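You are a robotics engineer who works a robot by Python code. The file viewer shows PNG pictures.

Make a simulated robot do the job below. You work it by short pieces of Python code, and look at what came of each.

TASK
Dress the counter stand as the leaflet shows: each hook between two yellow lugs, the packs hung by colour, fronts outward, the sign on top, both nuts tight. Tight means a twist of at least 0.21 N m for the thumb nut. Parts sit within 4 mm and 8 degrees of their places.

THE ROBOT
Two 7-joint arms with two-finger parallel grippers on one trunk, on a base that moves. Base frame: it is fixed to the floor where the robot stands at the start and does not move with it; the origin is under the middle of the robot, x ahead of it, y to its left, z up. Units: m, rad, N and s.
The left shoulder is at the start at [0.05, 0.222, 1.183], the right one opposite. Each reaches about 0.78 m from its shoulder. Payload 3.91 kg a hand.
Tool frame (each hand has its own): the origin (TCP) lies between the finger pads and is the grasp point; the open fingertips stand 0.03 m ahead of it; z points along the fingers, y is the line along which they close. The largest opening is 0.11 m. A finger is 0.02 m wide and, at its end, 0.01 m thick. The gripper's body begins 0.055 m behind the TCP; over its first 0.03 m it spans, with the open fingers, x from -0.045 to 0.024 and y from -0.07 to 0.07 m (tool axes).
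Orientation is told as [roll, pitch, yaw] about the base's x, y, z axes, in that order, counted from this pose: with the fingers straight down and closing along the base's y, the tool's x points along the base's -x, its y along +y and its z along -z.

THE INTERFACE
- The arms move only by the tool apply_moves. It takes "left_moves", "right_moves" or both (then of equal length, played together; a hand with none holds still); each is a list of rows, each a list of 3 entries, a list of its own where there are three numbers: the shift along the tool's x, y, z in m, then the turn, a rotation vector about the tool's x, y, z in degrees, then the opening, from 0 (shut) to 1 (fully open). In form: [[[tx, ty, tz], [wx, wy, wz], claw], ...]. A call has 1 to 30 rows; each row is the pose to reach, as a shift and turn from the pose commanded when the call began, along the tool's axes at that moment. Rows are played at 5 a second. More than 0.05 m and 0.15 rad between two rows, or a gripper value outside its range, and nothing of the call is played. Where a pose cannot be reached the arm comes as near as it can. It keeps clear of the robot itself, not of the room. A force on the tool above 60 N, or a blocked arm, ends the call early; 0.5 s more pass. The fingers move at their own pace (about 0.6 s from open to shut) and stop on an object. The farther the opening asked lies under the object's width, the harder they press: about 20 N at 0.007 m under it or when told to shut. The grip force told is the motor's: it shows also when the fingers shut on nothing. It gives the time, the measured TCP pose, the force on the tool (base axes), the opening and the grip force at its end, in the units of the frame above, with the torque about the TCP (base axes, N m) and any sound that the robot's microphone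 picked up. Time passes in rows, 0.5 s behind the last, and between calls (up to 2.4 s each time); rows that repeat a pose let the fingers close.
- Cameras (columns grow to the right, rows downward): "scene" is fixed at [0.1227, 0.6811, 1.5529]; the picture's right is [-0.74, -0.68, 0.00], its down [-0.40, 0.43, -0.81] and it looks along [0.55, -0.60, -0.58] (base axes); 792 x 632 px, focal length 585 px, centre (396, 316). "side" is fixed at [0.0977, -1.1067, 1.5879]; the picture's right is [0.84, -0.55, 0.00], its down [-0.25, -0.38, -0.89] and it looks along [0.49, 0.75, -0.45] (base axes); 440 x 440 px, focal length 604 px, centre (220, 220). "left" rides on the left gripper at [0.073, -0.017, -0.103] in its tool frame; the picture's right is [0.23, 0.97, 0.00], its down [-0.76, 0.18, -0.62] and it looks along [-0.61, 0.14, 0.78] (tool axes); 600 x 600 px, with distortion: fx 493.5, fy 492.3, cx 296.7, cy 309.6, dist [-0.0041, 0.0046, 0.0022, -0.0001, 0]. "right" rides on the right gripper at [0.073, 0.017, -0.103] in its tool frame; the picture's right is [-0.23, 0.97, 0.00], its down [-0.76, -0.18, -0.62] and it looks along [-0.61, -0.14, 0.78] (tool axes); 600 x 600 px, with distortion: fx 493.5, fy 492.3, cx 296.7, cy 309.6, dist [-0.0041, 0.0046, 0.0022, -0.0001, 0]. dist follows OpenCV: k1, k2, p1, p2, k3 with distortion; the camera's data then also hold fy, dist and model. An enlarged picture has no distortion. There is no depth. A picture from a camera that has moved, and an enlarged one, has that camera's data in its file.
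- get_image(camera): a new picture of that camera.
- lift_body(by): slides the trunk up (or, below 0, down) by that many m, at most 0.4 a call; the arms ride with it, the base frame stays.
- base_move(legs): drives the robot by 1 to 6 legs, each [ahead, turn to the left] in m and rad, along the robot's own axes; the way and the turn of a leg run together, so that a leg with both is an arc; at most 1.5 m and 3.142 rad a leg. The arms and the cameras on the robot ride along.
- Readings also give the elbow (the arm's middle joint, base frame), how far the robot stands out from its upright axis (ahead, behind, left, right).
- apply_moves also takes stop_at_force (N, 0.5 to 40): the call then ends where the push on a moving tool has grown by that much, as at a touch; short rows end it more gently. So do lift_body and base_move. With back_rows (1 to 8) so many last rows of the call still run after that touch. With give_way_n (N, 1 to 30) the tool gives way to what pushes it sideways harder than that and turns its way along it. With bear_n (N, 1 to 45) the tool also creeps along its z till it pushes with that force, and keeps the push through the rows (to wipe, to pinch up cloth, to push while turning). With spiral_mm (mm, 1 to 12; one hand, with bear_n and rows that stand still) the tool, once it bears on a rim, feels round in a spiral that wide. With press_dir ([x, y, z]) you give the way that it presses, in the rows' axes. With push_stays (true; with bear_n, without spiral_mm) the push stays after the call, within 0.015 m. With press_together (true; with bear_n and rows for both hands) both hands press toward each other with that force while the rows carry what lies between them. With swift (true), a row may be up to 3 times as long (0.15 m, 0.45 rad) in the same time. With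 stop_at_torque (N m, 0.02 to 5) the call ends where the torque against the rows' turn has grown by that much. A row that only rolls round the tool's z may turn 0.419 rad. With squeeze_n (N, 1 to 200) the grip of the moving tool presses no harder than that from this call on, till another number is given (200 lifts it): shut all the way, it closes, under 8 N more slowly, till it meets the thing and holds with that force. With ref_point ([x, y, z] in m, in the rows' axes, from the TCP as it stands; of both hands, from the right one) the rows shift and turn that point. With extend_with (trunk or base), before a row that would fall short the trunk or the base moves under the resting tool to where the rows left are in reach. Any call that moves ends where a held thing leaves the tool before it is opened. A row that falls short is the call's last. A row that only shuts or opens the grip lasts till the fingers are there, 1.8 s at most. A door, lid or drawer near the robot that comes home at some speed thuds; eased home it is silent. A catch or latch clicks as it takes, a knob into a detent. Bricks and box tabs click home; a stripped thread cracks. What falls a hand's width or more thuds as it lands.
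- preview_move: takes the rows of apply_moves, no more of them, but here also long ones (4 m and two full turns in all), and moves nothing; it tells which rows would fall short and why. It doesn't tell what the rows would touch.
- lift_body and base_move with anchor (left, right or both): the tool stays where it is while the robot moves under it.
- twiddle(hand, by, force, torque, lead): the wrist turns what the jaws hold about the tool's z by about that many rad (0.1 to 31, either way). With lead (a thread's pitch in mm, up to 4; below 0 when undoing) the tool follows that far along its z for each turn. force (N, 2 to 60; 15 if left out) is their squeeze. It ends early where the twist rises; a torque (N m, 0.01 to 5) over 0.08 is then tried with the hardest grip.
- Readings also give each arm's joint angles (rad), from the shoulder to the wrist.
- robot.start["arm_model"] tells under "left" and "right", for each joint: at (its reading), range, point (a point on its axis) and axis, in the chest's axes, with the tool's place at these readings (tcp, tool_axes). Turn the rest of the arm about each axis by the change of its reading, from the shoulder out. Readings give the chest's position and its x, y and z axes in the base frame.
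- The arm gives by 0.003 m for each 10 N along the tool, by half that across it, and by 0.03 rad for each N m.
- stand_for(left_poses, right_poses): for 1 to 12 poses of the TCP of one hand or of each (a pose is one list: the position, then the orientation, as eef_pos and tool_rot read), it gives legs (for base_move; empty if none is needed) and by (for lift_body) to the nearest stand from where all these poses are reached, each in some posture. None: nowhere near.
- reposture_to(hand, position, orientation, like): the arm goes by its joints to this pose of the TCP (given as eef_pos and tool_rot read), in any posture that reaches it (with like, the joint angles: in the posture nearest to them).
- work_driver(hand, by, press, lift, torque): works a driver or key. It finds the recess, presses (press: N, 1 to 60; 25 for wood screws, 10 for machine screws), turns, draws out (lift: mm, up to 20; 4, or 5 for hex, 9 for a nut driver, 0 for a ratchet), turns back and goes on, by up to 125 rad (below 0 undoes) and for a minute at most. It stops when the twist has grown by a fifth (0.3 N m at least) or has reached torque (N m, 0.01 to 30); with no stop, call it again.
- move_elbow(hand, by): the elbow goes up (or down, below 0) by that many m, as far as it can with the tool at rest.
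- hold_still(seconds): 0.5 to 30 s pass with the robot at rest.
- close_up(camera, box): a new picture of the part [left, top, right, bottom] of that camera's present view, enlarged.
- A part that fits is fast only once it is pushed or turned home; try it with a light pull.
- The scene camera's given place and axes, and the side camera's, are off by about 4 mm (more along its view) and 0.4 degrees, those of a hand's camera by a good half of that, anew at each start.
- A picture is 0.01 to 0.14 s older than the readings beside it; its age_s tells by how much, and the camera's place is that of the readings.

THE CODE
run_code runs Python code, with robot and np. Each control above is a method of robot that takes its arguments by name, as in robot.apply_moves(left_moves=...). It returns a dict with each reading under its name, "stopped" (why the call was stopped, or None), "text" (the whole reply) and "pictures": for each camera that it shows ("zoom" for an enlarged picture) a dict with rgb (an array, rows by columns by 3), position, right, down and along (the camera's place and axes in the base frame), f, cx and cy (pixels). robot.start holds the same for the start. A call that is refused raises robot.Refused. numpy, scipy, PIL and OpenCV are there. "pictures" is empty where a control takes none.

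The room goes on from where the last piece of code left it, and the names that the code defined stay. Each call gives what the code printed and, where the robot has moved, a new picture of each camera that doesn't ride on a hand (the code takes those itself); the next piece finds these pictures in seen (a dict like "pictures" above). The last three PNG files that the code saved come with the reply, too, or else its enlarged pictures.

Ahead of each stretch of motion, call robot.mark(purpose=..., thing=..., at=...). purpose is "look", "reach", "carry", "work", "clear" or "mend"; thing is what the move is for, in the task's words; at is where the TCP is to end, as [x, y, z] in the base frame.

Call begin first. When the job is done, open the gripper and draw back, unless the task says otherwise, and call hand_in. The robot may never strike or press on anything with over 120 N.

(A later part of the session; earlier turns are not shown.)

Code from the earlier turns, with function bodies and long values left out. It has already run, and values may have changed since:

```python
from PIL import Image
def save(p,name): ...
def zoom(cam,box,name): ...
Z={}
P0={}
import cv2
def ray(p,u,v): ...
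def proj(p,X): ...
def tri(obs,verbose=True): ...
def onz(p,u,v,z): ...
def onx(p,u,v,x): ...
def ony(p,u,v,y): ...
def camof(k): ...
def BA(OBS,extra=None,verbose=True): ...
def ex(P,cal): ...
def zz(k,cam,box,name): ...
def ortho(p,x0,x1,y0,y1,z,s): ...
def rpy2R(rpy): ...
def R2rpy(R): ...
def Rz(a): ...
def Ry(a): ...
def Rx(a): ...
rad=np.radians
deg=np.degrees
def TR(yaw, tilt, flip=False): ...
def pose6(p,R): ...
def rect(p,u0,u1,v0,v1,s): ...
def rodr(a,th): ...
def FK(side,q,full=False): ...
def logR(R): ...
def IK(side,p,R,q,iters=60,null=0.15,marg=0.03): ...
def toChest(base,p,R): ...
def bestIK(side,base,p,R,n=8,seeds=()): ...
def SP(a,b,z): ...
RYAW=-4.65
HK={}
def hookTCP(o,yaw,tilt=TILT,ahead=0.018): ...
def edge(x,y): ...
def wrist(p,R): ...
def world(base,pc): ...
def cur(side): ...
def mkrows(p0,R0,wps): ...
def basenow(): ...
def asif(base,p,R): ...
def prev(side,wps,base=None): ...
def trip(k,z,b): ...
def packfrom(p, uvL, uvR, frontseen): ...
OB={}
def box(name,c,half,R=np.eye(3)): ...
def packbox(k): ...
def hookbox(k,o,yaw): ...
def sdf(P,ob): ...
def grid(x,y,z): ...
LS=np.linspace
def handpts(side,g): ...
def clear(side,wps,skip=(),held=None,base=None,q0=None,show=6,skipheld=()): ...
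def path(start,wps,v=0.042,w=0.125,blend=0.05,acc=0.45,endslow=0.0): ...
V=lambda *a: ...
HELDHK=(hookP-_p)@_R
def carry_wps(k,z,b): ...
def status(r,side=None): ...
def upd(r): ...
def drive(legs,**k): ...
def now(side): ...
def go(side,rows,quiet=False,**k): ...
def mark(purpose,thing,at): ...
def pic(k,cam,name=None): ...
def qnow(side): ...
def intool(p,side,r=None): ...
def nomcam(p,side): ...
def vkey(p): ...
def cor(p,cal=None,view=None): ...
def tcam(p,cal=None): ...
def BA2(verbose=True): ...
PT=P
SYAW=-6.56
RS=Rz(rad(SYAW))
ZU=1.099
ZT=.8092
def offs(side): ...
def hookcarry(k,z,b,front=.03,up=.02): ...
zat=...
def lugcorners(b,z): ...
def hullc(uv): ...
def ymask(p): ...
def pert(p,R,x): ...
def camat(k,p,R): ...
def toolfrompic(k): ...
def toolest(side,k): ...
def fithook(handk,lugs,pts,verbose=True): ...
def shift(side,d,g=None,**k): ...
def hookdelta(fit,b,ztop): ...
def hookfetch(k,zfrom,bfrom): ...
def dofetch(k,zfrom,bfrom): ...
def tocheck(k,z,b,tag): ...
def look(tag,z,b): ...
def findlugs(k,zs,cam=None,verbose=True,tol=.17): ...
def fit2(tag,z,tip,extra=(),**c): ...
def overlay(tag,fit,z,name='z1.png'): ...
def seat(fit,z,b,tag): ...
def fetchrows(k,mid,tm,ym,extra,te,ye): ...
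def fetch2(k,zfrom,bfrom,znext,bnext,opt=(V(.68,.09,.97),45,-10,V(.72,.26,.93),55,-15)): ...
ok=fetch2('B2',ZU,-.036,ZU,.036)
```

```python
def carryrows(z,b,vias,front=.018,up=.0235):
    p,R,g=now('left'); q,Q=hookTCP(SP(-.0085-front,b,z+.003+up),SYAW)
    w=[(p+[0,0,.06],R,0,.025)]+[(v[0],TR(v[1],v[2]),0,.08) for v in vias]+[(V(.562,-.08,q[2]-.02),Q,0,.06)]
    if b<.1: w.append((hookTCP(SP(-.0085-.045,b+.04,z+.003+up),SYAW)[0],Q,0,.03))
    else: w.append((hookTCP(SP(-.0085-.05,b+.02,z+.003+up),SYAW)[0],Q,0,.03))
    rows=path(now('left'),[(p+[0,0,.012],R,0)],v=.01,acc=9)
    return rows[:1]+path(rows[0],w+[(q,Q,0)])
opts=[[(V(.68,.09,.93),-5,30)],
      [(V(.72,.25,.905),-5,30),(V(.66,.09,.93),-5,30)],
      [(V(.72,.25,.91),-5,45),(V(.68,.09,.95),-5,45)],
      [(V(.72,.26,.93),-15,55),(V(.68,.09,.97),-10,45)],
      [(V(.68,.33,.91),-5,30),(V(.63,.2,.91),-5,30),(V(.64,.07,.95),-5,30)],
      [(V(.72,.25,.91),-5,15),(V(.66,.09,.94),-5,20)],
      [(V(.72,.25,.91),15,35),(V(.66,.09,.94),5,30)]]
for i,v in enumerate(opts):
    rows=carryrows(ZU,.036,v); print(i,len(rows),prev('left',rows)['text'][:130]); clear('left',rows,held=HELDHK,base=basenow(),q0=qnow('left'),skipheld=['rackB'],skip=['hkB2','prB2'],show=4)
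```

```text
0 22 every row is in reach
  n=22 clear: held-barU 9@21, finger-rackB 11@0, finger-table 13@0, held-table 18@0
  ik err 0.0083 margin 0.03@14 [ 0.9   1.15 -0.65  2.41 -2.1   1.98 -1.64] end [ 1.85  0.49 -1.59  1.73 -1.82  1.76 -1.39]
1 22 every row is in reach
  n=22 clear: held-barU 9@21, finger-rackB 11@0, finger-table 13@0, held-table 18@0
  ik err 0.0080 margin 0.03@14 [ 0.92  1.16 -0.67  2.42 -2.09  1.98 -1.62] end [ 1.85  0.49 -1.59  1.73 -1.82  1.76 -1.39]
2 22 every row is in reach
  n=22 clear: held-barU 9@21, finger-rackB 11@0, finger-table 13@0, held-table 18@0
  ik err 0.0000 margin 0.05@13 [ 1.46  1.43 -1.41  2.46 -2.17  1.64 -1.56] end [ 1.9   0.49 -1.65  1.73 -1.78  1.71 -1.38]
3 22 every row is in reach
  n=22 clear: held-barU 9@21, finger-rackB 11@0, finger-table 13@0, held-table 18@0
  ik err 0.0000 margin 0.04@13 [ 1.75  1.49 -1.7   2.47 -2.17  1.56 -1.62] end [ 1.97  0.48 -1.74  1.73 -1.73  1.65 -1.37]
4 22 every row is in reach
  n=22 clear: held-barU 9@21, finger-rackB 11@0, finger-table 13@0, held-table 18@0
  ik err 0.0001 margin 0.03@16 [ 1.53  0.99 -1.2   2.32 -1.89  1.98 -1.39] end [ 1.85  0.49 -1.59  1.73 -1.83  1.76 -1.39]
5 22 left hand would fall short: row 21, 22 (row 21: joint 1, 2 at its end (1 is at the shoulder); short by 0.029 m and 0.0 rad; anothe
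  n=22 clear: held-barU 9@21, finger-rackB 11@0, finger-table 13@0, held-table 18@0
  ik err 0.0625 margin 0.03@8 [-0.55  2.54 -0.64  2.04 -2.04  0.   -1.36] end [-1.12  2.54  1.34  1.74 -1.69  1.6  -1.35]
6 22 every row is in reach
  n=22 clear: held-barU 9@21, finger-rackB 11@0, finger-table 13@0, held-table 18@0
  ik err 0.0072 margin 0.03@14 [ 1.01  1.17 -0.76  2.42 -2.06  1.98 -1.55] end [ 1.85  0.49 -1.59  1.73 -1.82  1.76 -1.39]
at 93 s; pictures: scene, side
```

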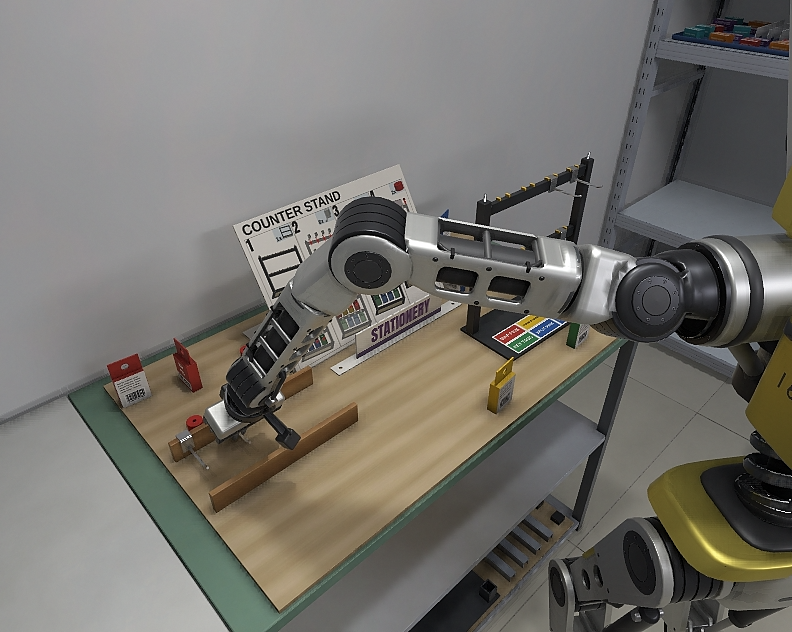

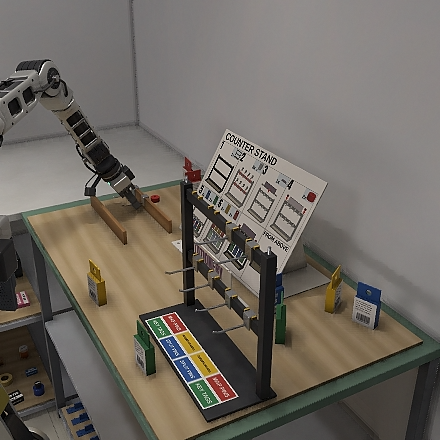

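```python
for n in('hkB2','prB2'): OB.pop(n,None)
rows=carryrows(ZU,.036,opts[2]); clear('left',rows[2:],held=HELDHK,show=8)
mark('carry','hook',hookTCP(SP(-.0085,.036,ZU+.003),SYAW)[0])
r=go('left',rows); look('13',ZU,.036)
```

```text
n=20 clear: held-barU 9@19, held-rackB 15@0, finger-rackB 23@0, finger-barU 31@19, held-postL 31@15, held-studL 39@15, held-rackA 48@3, finger-table 51@0
left p[0.5786, -0.2565, 1.1223] rpy[0.0, -29.97, -6.76] F[0.3, 0.3, 0.4] T[0.03, -0.01, -0.04] w0.0032 g20.3 q[1.89, 0.49, -1.63, 1.73, -1.79, 1.73, -1.39] el[0.5678, 0.0321, 1.2667]
t99.0 stop=None base[0.1105, -0.039, -0.691] chestz 1.1827 {"left joints allow a turn about the tool's z of": [1.571, -4.363]}
   off mm [-1.   0.2  1.5] deg [ 0.    0.03 -0.2 ]
at 99 s; pictures: scene, side, left.png, z1.png, z2.png
```

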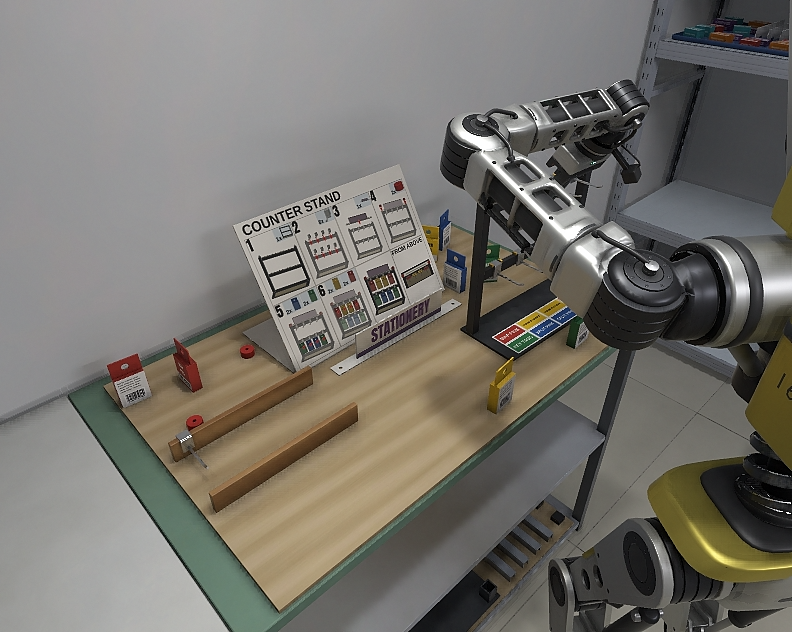

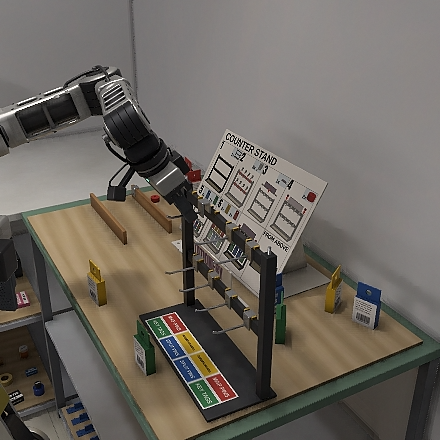

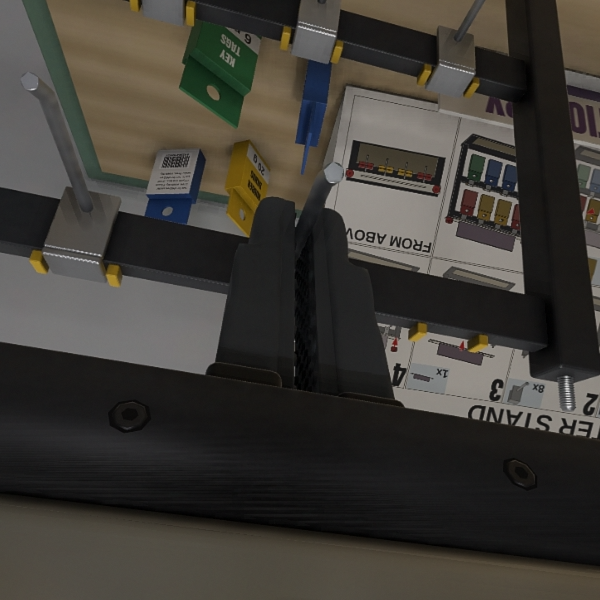

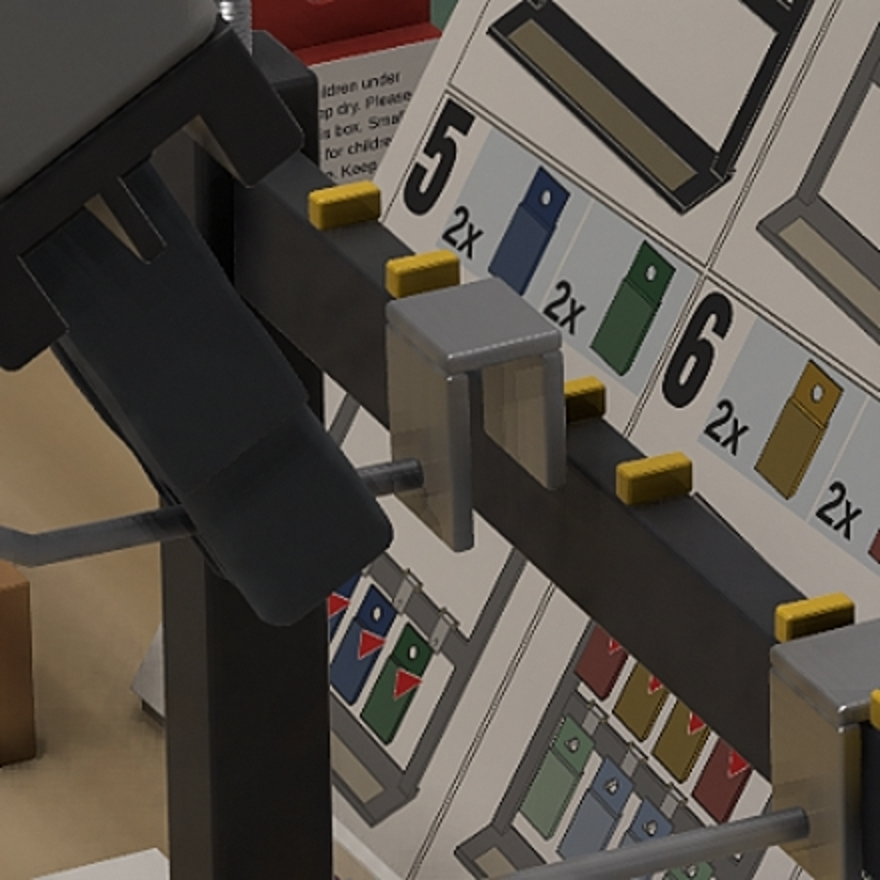

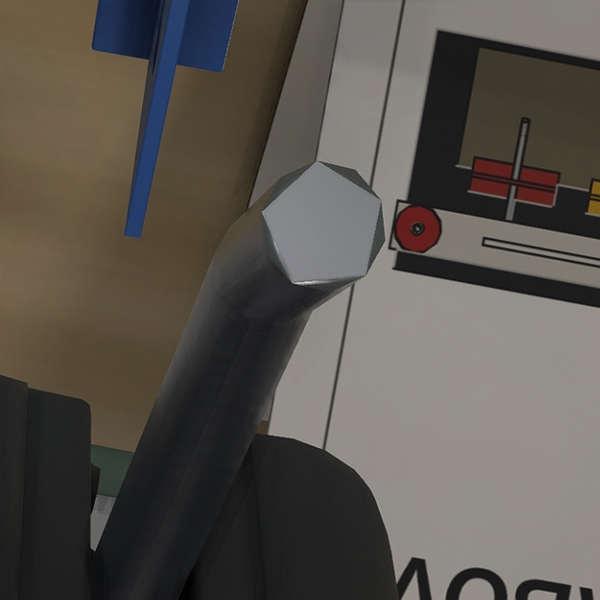

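```python
fit=fit2('13',ZU,(323,225),tFP=(386,304),tFM=(447,361),tBP=(498,277),tBM=(561,333),bFM=(456,550))
d=RS.T@hookdelta(fit,.036,ZU+.003); print(d)
ang=deg(logR(RS.T@fit[3]))
if abs(d[1])<.003 and np.abs(ang).max()<1.6: r=seat(fit,ZU,.036,'13')
```

```text
[('l_13z', 0.121), ('l_13z', 0.095), ('l_13y', -0.023), ('d_13', 0.121), ('d_13', 0.095), ('d_13', 0.023)]
res [ 0.1 -0.2 -0.7  0.1  0.3  0.2  0.1 -0.  -0.   0.6 -0.4 -0.   0.1 -0.  -0.1 -1.   0.6 -1.2 -0.1 -0.   0.3 -0.  -0.3  2.3]
tool d [ 0.2 -1.   1.6] [ 0.07 -0.01  0.01] hook in grip [-1.8 -0.  -1.6] [ 0.2 -0.6  0.1]
saddle mid (a,b,z) [ -20.3   35.2 1111.9] +- [0.28 0.35 0.33] hook rot vs stand [ 0.1 -0.6 -0.1]
[ 0.0203  0.0008 -0.0219]
left p[0.5997, -0.2585, 1.0989] rpy[-0.29, -30.14, -6.65] F[0.7, -0.8, 1.6] T[-0.01, -0.05, -0.04] w0.0032 g19.7 q[1.84, 0.51, -1.66, 1.7, -1.85, 1.67, -1.42] el[0.5695, 0.0355, 1.2533]
t101.5 stop=None base[0.1105, -0.039, -0.691] chestz 1.1828 {"left joints allow a turn about the tool's z of": [1.571, -4.538]}
   off mm [ 0.3 -0.3  1. ] deg [-0.26 -0.11 -0.23]
drop 0.0234 expected 0.0219
at 101 s; pictures: scene, side, z1.png
```

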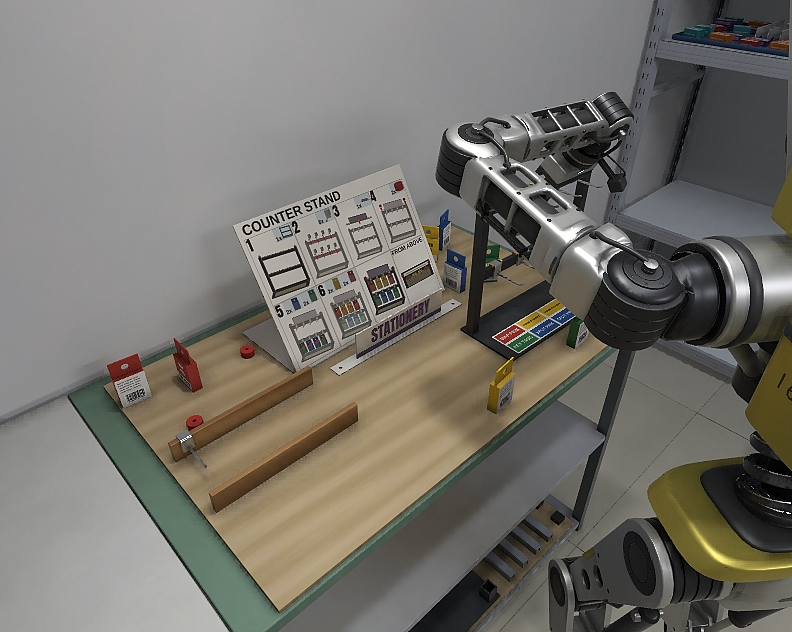

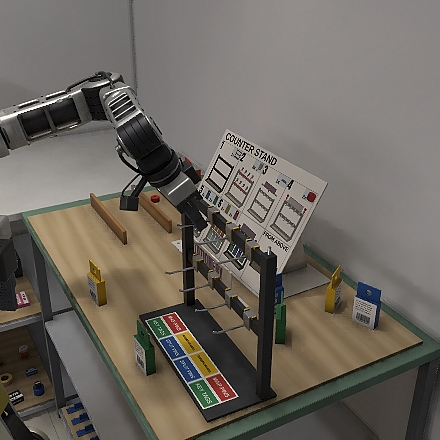

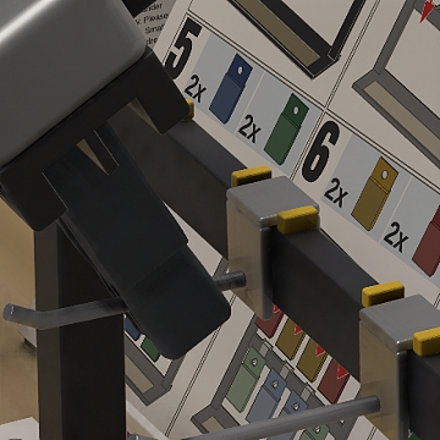

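```python
ok=fetch2('B3',ZU,.036,ZU,.108); print(ok)
pic('l_14','left','left.png')
if ok:
    for n in('hkB3','prB3'): OB.pop(n,None)
    o2=[[(V(.72,.27,.91),-5,45),(V(.68,.09,.95),-5,45)],[(V(.72,.28,.93),-15,55),(V(.68,.09,.97),-10,45)],[(V(.72,.3,.905),-5,35),(V(.66,.09,.93),-5,35)]]
    for i,v in enumerate(o2):
        rows=carryrows(ZU,.108,v); print(i,len(rows),prev('left',rows)['text'][:130]); clear('left',rows[2:],held=HELDHK,base=basenow(),q0=qnow('left'),show=6)
```

```text
n=29 clear: finger-table 7@28, finger-prS1.099_0.036 7@1, finger-hkS1.099_0.036 8@0, finger-prB3 9@26, finger-hkB3 9@28, finger-rackB 11@28
every row is in reach
every row is in reach
left p[0.7466, 0.4376, 0.8885] rpy[-0.34, -29.97, -4.53] F[0.7, 0.1, 0.8] T[0.01, 0.0, -0.01] w0.0211 g0.0 q[-0.18, 1.87, -1.26, 1.13, -2.49, -0.49, -1.43] el[0.4871, 0.312, 1.2509]
t107.4 stop=None base[0.1105, -0.039, -0.691] chestz 1.1822 {"left joints allow a turn about the tool's z of": [1.745, -4.712]}
   off mm [1.1 0.8 2. ] deg [-0.29  0.06 -0.05]
every row is in reach
left p[0.7649, 0.435, 0.8487] rpy[0.06, -30.08, -4.64] F[-0.6, 0.7, 0.3] T[0.02, 0.02, 0.02] w0.0030 g20.0 q[-0.46, 1.73, -0.94, 0.94, -2.62, -0.49, -1.33] el[0.4932, 0.3136, 1.2044]
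t109.2 stop=None base[0.1105, -0.039, -0.691] chestz 1.1805 {"left joints allow a turn about the tool's z of": [1.745, -4.538]}
   off mm [-0.5 -0.2  1.8] deg [ 0.04 -0.08  0.04]
True
0 22 every row is in reach
  n=20 clear: held-barU 9@19, held-rackB 16@0, finger-rackB 23@0, held-postL 26@18, finger-barU 31@19, held-studL 37@18
  ik err 0.0000 margin 0.05@12 [ 1.53  1.51 -1.55  2.46 -2.24  1.55 -1.59] end [ 1.92  0.73 -1.62  1.96 -1.78  1.75 -1.39]
1 22 every row is in reach
  n=20 clear: held-barU 9@19, held-rackB 16@0, finger-rackB 23@0, held-postL 27@18, finger-barU 31@19, held-studL 37@18
  ik err 0.2673 margin 0.03@4 [ 0.13  2.08 -1.35  1.83 -1.15 -0.47 -2.97] end [-0.76  2.54  0.96  1.96 -1.52  1.36 -1.36]
2 22 every row is in reach
  n=20 clear: held-barU 9@19, held-rackB 17@0, finger-rackB 24@0, held-postL 26@18, finger-barU 31@19, held-studL 37@18
  ik err 0.0019 margin 0.03@15 [ 1.48  1.05 -1.14  2.36 -1.89  1.98 -1.42] end [ 1.81  0.73 -1.5   1.96 -1.83  1.83 -1.41]
at 109 s; pictures: scene, side, left.png
```

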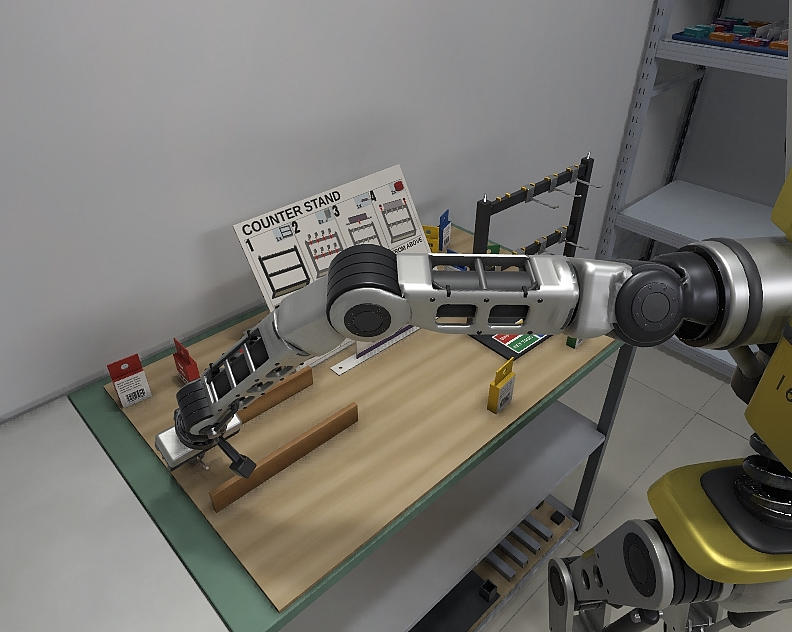

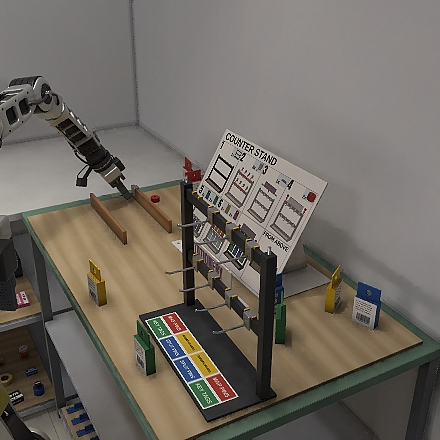

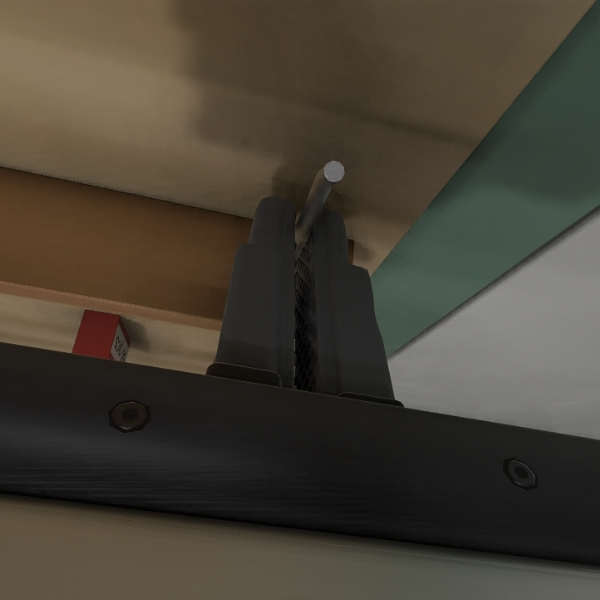

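```python
rows=carryrows(ZU,.108,o2[0])
mark('carry','hook',hookTCP(SP(-.0085,.108,ZU+.003),SYAW)[0])
r=go('left',rows); look('15',ZU,.108)
```

```text
left p[0.5875, -0.1856, 1.1204] rpy[0.11, -30.14, -6.7] F[0.1, -0.1, -0.7] T[-0.01, -0.01, 0.02] w0.0030 g20.1 q[1.9, 0.73, -1.61, 1.97, -1.79, 1.76, -1.39] el[0.5777, 0.1003, 1.2599]
t114.5 stop=None base[0.1105, -0.039, -0.691] chestz 1.1823 {"left joints allow a turn about the tool's z of": [1.571, -4.363]}
   off mm [-0.3 -0.4 -0.4] deg [ 0.08 -0.15 -0.09]
at 115 s; pictures: scene, side, left.png, z1.png, z2.png
```

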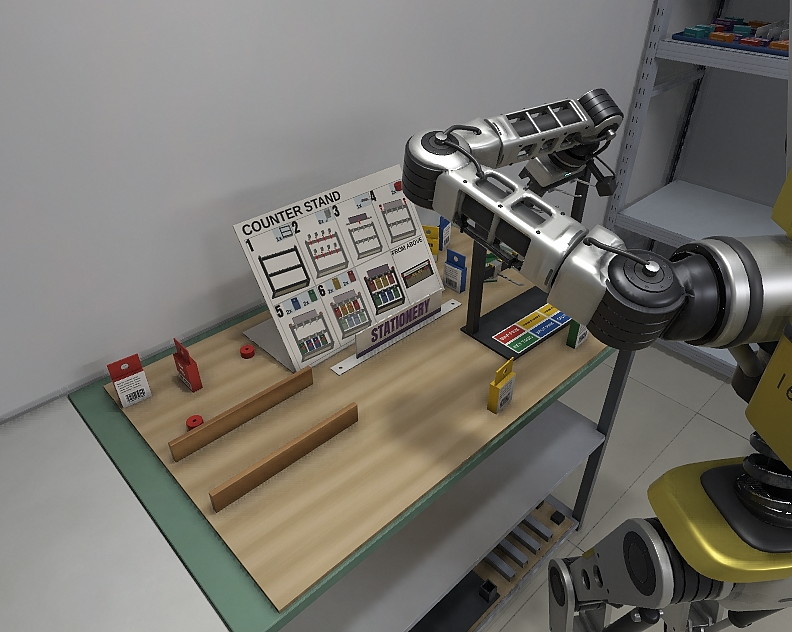

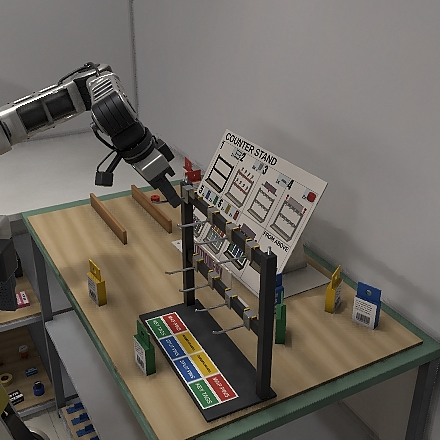

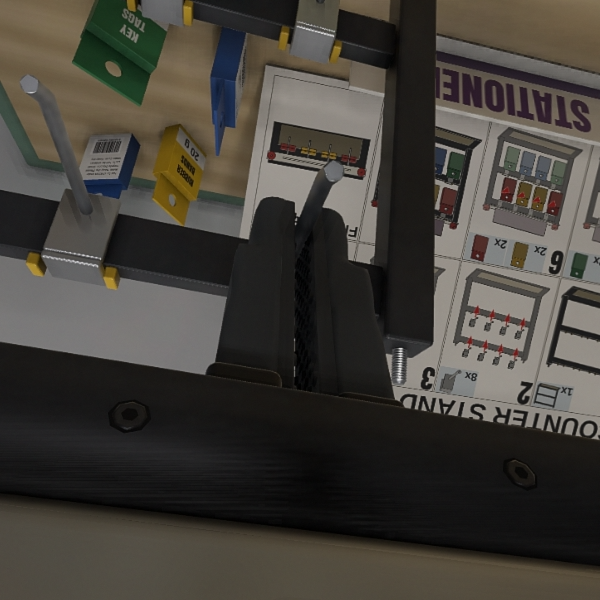

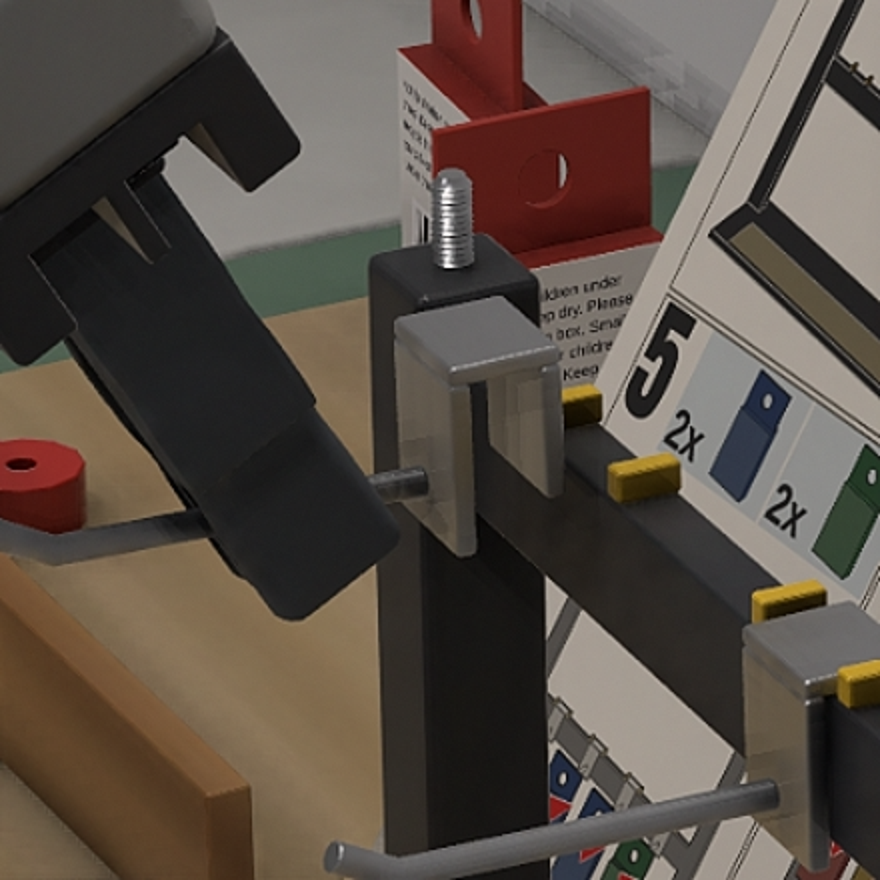

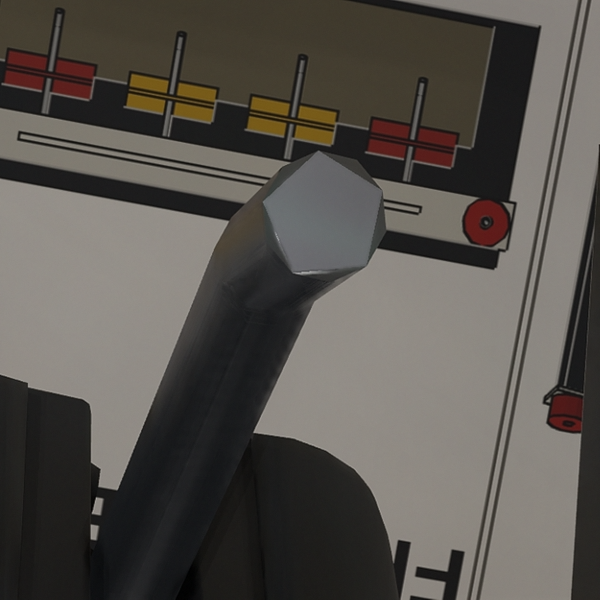

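```python
fit=fit2('15',ZU,(324,215),tFP=(393,319),tFM=(449,374),tBP=(502,294),tBM=(558,348),bFM=(458,556))
d=RS.T@hookdelta(fit,.108,ZU+.003); print(d)
ang=deg(logR(RS.T@fit[3])); overlay('15',fit,ZU,'z2.png')
print('stud',proj(camat('l_15z',fit[0],fit[1]),SP(0,.16,1.1229)))
if abs(d[1])<.003 and np.abs(ang).max()<1.6: r=seat(fit,ZU,.108,'15')
```

```text
[('l_15y', 0.049), ('l_15y', 0.023), ('d_15', 0.095)]
res [ 0.8  1.5 -0.7 -1.3  0.1  0.3 -0.1  0.1  0.1 -0.7  0.1 -1.1 -0.4  0.3  0.1  0.  -0.1  1.2]
tool d [0.  0.3 0. ] [-0.03 -0.02  0.08] hook in grip [-0.4  0.  -2.9] [ 1.1 -0.9 -0.3]
saddle mid (a,b,z) [ -19.4  107.8 1110.2] +- [0.34 0.37 0.4 ] hook rot vs stand [ 1.3 -1.  -0.4]
[ 0.0194  0.0002 -0.0202]
stud [ 43.794  363.4856]
left p[0.6061, -0.1876, 1.1005] rpy[0.06, -30.02, -6.59] F[0.6, 0.5, 0.2] T[0.0, -0.03, -0.02] w0.0030 g19.3 q[1.86, 0.75, -1.64, 1.94, -1.85, 1.7, -1.43] el[0.5797, 0.1039, 1.2455]
t117.1 stop=None base[0.1105, -0.039, -0.691] chestz 1.1823 {"left joints allow a turn about the tool's z of": [1.571, -4.538]}
   off mm [-0.6 -0.4  0.9] deg [ 0.05 -0.03 -0.  ]
drop 0.0199 expected 0.0202
at 117 s; pictures: scene, side, z2.png, z1.png
```

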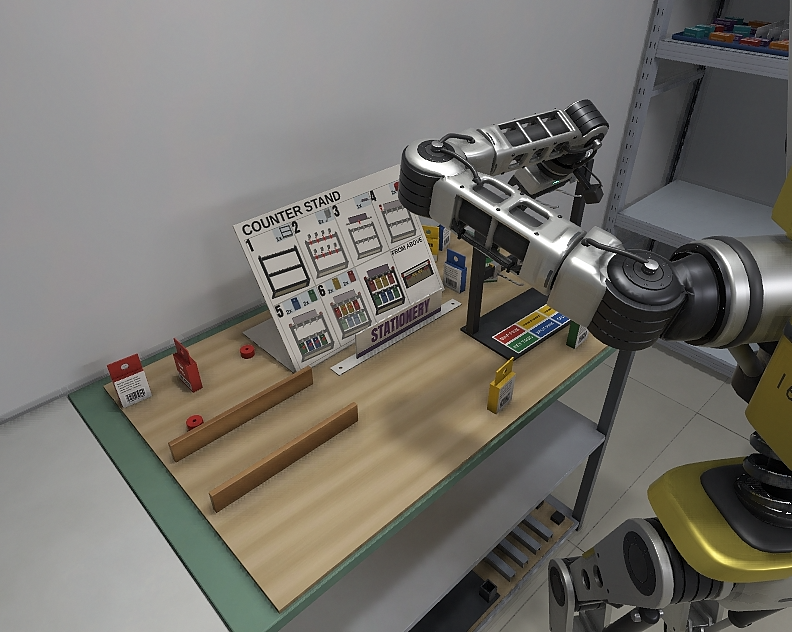

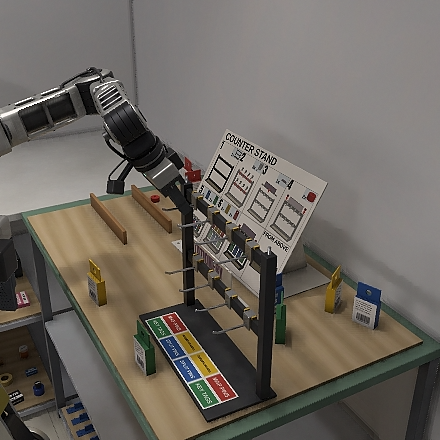

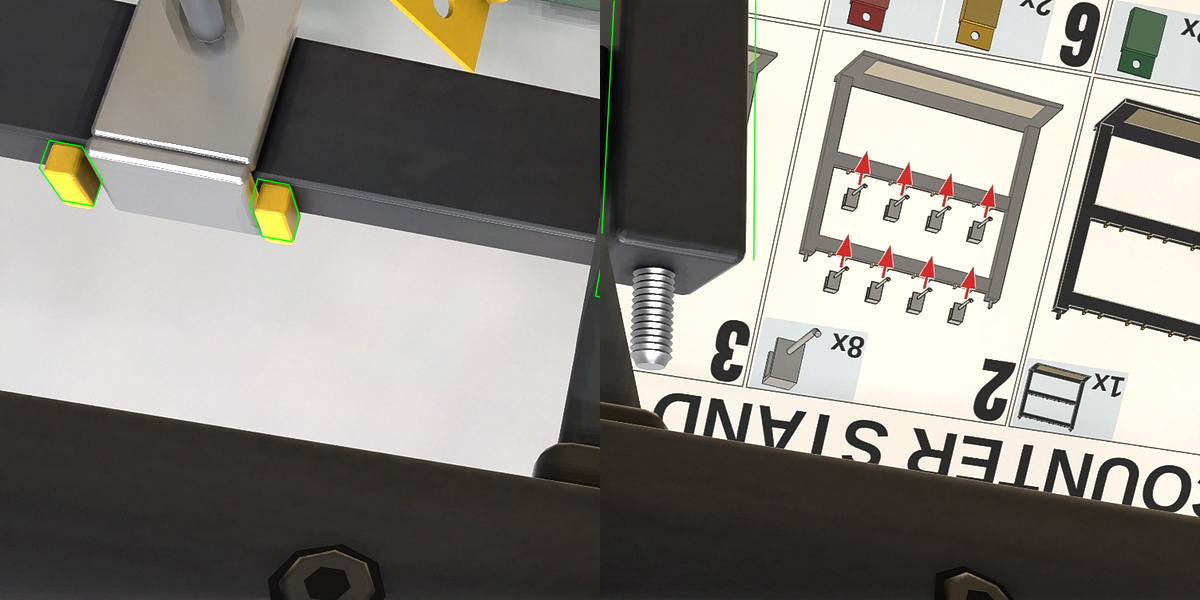

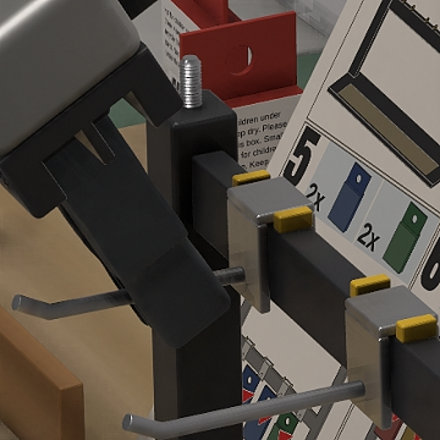

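```python
hookbox('S1.099_0.108',SP(-.0082,.108,ZU+.003),SYAW)
SG=(PT['signHL']+PT['signHR'])/2; dd=PT['signHL']-PT['signHR']; SGY=-deg(np.arctan2(dd[0],dd[1])); SG[2]=ZT; print(SG,SGY,np.linalg.norm(dd))
box('sign',SG+[0,0,.032],[.002,.12,.03],Rz(rad(SGY))); box('strip',SG+[0,0,.00125],[.014,.175,.00125],Rz(rad(SGY)))
signP=np.vstack([grid([-.014,.014],LS(-.175,.175,15),[0]),grid([0],LS(-.12,.12,7),[.062])])
ZP=1.109
def signTCP(o,yaw,t=18): return o+Rz(rad(yaw))@V(0,.006,.052),TR(yaw+90,-t)
gp,gR=signTCP(SG,SGY); HELDSG=(SG+signP@Rz(rad(SGY)).T-gp)@gR
p,R,g=now('left'); up=p-R[:,2]*.04
r1=[(p,R,.18)]+path((p,R,.18),[(up,R,.18)],v=.025,acc=9)[:1]
pre=(gp+V(0,0,.06),gR,.25)
rowsA=path(r1[-1],[(up,R,.18,.02),(V(.60,-.09,1.16),TR(15,25),.2,.05),(V(.715,-.02,1.07),TR(62,0),.25,.08),pre])
fin=path(pre,[(gp,gR,.25)],v=.025)
q=clear('left',r1+rowsA+fin,base=basenow(),q0=qnow('left'),show=10); print(prev('left',(r1+rowsA+fin)[-30:])['text'])
hp,hR=signTCP(SP(0,0,ZP+.018),SYAW)
rowsB=path((gp,gR,0),[(gp+V(-.005,0,.06),gR,0,.02),(V(gp[0]-.02,gp[1]-.01,hp[2]+.02),gR,0,.05),(hp+V(0.01,0.02,.02),hR,0,.03),(hp,hR,0)])
clear('left',rowsB,held=HELDSG,base=basenow(),q0=q,skip=['sign','strip'],skipheld=['table'],show=10); print(prev('left',rowsA[::2]+fin[-1:]+rowsB)['text'])
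```

```text
[ 0.762  -0.0398  0.8092] -4.590599988761473 0.32014016072386986
  n=24 clear: finger-prS1.099_0.108 8@1, finger-hkS1.099_0.108 9@0, body-leaflet 10@23, finger-sign 12@23, finger-barU 12@0, finger-leaflet 15@23, finger-strip 18@23, finger-table 20@23, finger-postL 22@0, body-sign 28@23
  ik err 0.0000 margin 0.15@6 [ 2.14  0.95 -1.76  1.98 -1.54  1.85 -1.18] end [ 1.31  1.11 -1.67  1.22 -1.29  1.02 -0.96]
every row is in reach
  n=17 clear: held-studR 13@16, held-studL 13@16, body-leaflet 16@0, held-leaflet 17@0, held-postR 18@16, held-postL 18@16, held-hkS1.099_-0.108 26@16, held-hkS1.099_0.108 26@16, held-hkS1.099_-0.036 26@16, held-hkS1.099_0.036 26@16
  ik err 0.0000 margin 0.22@9 [ 1.94  0.99 -1.46  1.24 -1.3   1.78 -0.62] end [ 1.92  0.48 -1.57  1.12 -1.26  1.55 -0.32]
every row is in reach
at 117 s; pictures: scene, side
```

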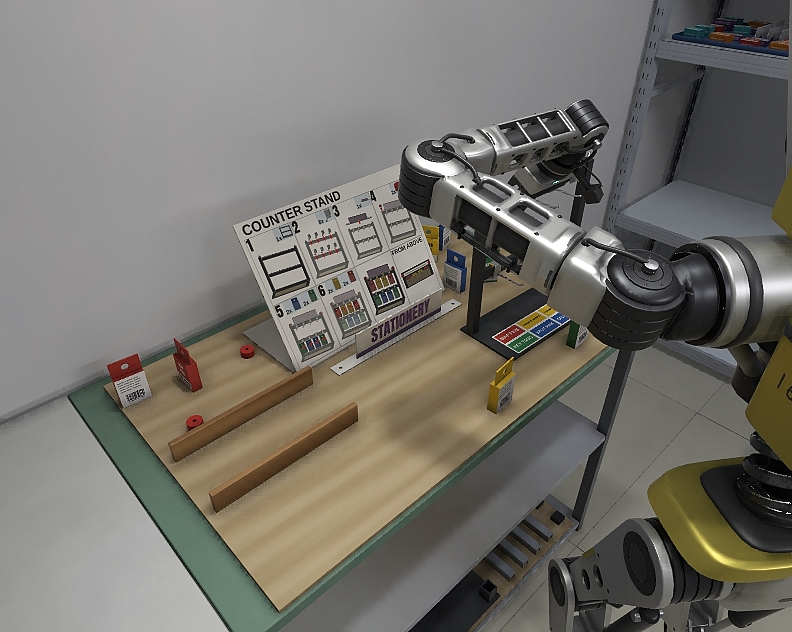

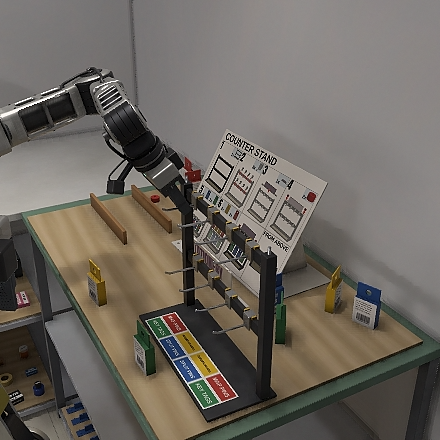

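```python
S0=cor(P0['scene']);D0=cor(P0['side'])
BR=tri([(cor(Z['l_13']),346,86),(cor(Z['l_15']),265,66),(cor(Z['l_12']),418,105),(cor(Z['l_11p']),477,196),(cor(Z['s_pk']),216,543)])
TRn=tri([(cor(Z['d_pk']),0,0),(S0,400.5,164.5)],False) if False else tri([(S0,400.5,164.5),(D0,327.5,182)])
TLn=tri([(S0,233.5,226),(D0,226.5,129)])
zat('s_lfBL','scene',V(.82,.19,.82),25,'z1.png'); zat('s_lfTL','scene',TLn,25,'z2.png'); zat('d_lfT','side',(TLn+TRn)/2,65,'z3.png');
```

```text
[ 0.7956 -0.2286  0.8155] res mm [np.float64(1.0), np.float64(0.3), np.float64(0.5), np.float64(0.6), np.float64(0.3)]
[ 0.9435 -0.2381  1.0746] res mm [np.float64(1.6), np.float64(1.6)]
[0.9665 0.1816 1.0733] res mm [np.float64(0.0), np.float64(0.0)]
at 117 s; pictures: z1.png, z2.png, z3.png
```

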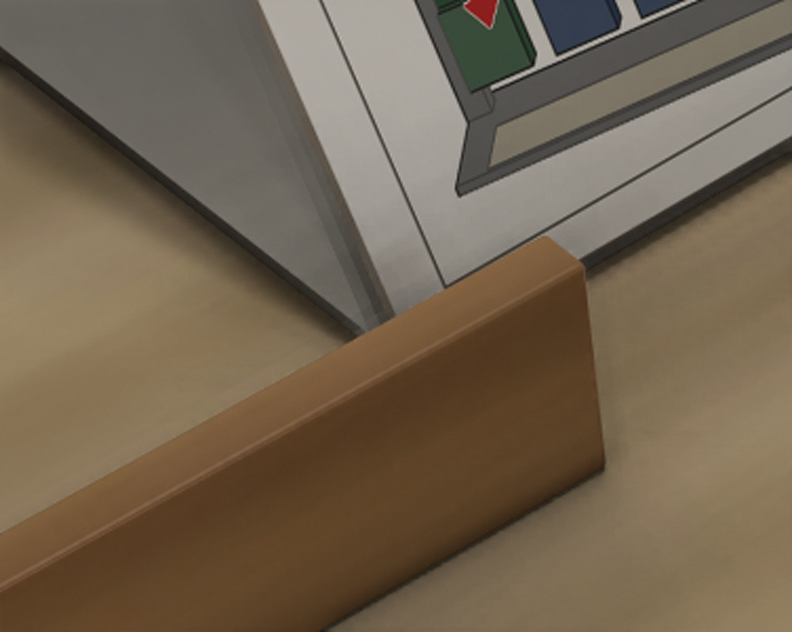

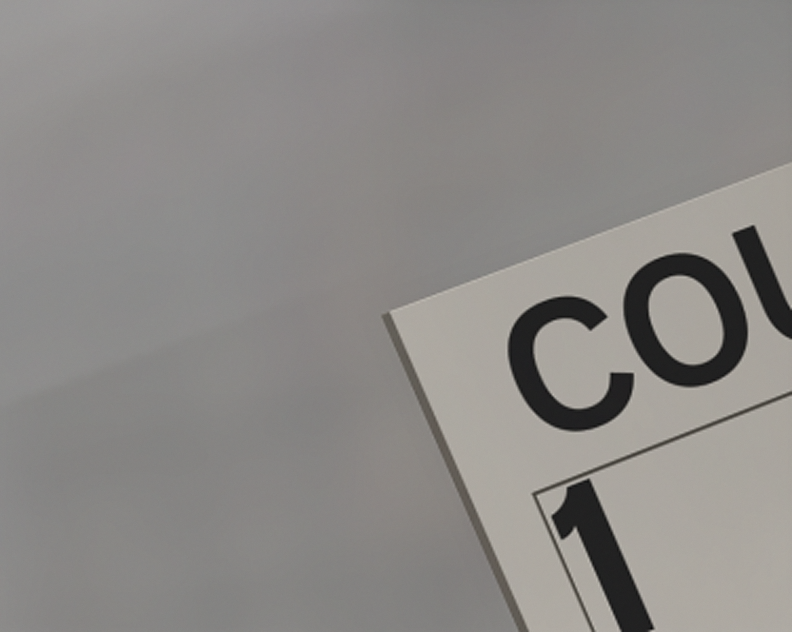

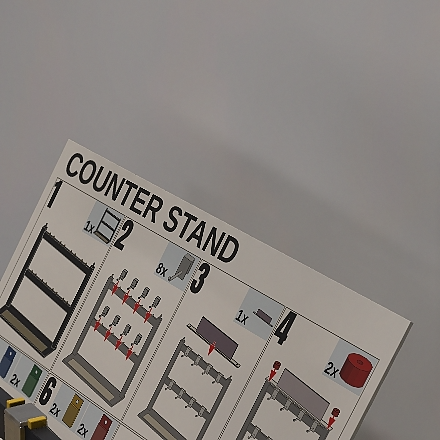

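```python
e1=(TRn-TLn); e1[2]=0; e1/=np.linalg.norm(e1); e2=BR-TRn; e2-=e1*(e2@e1); e2/=np.linalg.norm(e2); nl=np.cross(e1,e2); nl*=np.sign(nl[0])
box('leaflet',TLn+e1*.21+e2*.15+nl*.002,[.211,.151,.002],np.stack([e1,e2,np.cross(e1,e2)],1))
box('lfoot',V(.90,-.025,ZT+.0015),[.095,.21,.0015],Rz(rad(-3.2)))
def signTCP(o,yaw,t=18): return o+Rz(rad(yaw))@V(0,.006,.055),TR(yaw+90,-t)
gp,gR=signTCP(SG,SGY); HELDSG=(SG+signP@Rz(rad(SGY)).T-gp)@gR
pre=(gp+V(0,0,.055),gR,.22)
rowsA=path(r1[-1],[(up,R,.18,.02),(V(.60,-.09,1.16),TR(15,25),.2,.05),(V(.715,-.02,1.07),TR(62,0),.22,.08),pre])
fin=path(pre,[(gp,gR,.22)],v=.025)
q=clear('left',r1+rowsA+fin,base=basenow(),q0=qnow('left'),show=12); t=prev('left',(r1+rowsA+fin)[-30:])['text']; print(t)
if 'every row' in t:
    mark('clear','hook',up); go('left',r1[:1],quiet=True)
    mark('reach','sign',gp); r=go('left',r1[1:]+rowsA)
    pic('l_16','left','left.png')
    for n in['signHL','signHR','signTL','signTR']: print(n,proj(cor(Z['l_16']),PT[n]))
```

```text
n=24 clear: finger-prS1.099_0.108 8@1, finger-hkS1.099_0.108 9@0, finger-sign 10@22, finger-barU 12@0, body-leaflet 20@23, finger-strip 21@23, finger-postL 22@0, finger-table 23@23, finger-leaflet 28@23, finger-lfoot 28@23, finger-studL 30@5, body-sign 31@23
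  ik err 0.0000 margin 0.15@6 [ 2.14  0.95 -1.76  1.98 -1.54  1.85 -1.18] end [ 1.31  1.11 -1.67  1.22 -1.3   1.03 -0.96]
every row is in reach
left p[0.7632, -0.0326, 0.9187] rpy[0.23, 17.7, 85.2] F[-1.1, -0.2, 0.2] T[-0.02, 0.02, 0.01] w0.0233 g0.1 q[1.6, 1.14, -1.9, 1.29, -1.21, 1.08, -0.93] el[0.5651, 0.2127, 1.1829]
t121.7 stop=None base[0.1105, -0.039, -0.691] chestz 1.1855 {"left joints allow a turn about the tool's z of": [2.094, -4.014]}
   off mm [ 0.7  1.2 -0.5] deg [ 0.31  0.19 -0.28]
signHL [220.1583 478.1373]
signHR [ 373.9905 -266.2539]
signTL [230.4013 497.343 ]
signTR [ 389.1117 -226.6556]
at 122 s; pictures: scene, side, left.png
```

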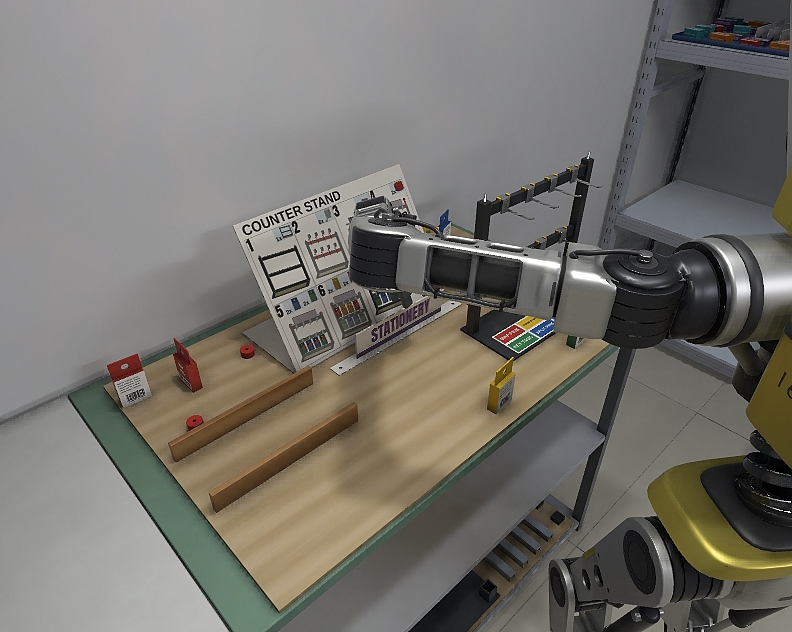

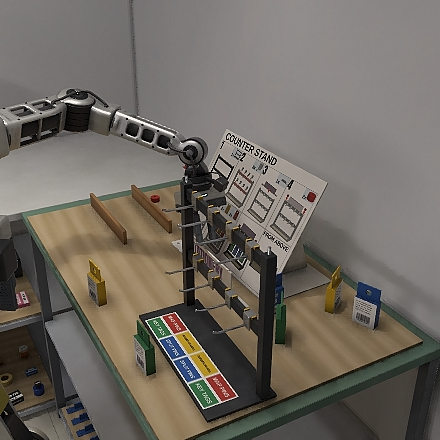

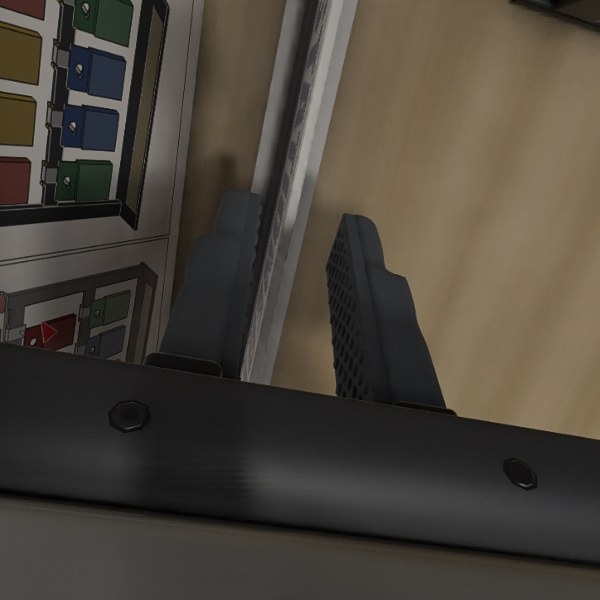

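```python
def drawlines(k,segs,name,cam=None,gain=1.5,scale=2):
    im=np.clip(np.asarray(Z[k]['rgb']).astype(float)*gain,0,255).astype(np.uint8); im=cv2.resize(im,None,fx=scale,fy=scale,interpolation=cv2.INTER_CUBIC); c=cam or cor(Z[k])
    for sg in segs:
        sg=np.array(sg); P_=np.vstack([LS(sg[i],sg[i+1],8) for i in range(len(sg)-1)]); P_=P_[(P_-c['position'])@c['along']>.02]
        if len(P_)<2: continue
        h=proj(c,P_)*scale; cv2.polylines(im,[(h*16-8).astype(np.int32)],False,(0,255,0),1,cv2.LINE_AA,4)
    Image.fromarray(im).save(name)
def signsegs(o,Ro):
    f=lambda *a:o+Ro@V(*a)
    return [[f(a,-.12,.062),f(a,.12,.062)] for a in(-.002,.002)]+[[f(a,-.175,.0025),f(a,.175,.0025)] for a in(-.014,.014)]
zz('l_16z','left',[200,0,400,200],'z1.png'); drawlines('l_16z',signsegs(SG,Rz(rad(SGY))),'z1.png',scale=1)
```

```text
at 122 s; pictures: z1.png
```

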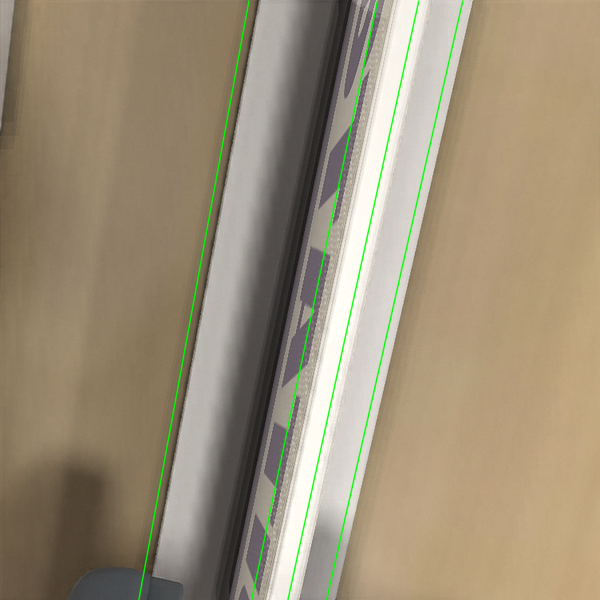

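```python
p2,R2=toolfrompic('l_16'); pc,Rc,g=now('left'); print(p2-pc,deg(logR(R2@Rc.T)))
d=(gp+V(-.0014,0,0))-p2; d[1:]=(gp-toolest('left','l_16')[0])[1:]
fin=path(now('left'),[(pc+d,Rc,.22)],v=.025)+[(pc+d,Rc,0)]
r=go('left',fin); pic('l_17','left','left.png')
zat('s_17L','scene',PT['signHL'],33,'z1.png'); zat('s_17R','scene',PT['signHR'],33,'z2.png');
print(proj(cor(Z['s_17L']),PT['signHL']),proj(cor(Z['s_17R']),PT['signHR']))
```

```text
[-0.0016  0.0023 -0.0002] [ 0.3926  0.1495 -0.2363]
left p[0.7613, -0.0365, 0.8654] rpy[0.11, 17.7, 85.08] F[0.1, 0.0, -0.5] T[-0.01, 0.01, -0.01] w0.0036 g20.0 q[1.46, 1.09, -1.9, 1.22, -1.18, 0.97, -0.99] el[0.5705, 0.1969, 1.1621]
t123.5 stop=None base[0.1105, -0.039, -0.691] chestz 1.1855 {"left joints allow a turn about the tool's z of": [1.92, -4.189]}
   off mm [-1.4 -0.9  0.8] deg [ 0.3   0.08 -0.36]
[396.4743 316.4789] [395.7831 315.7686]
at 124 s; pictures: scene, side, left.png, z1.png, z2.png
```

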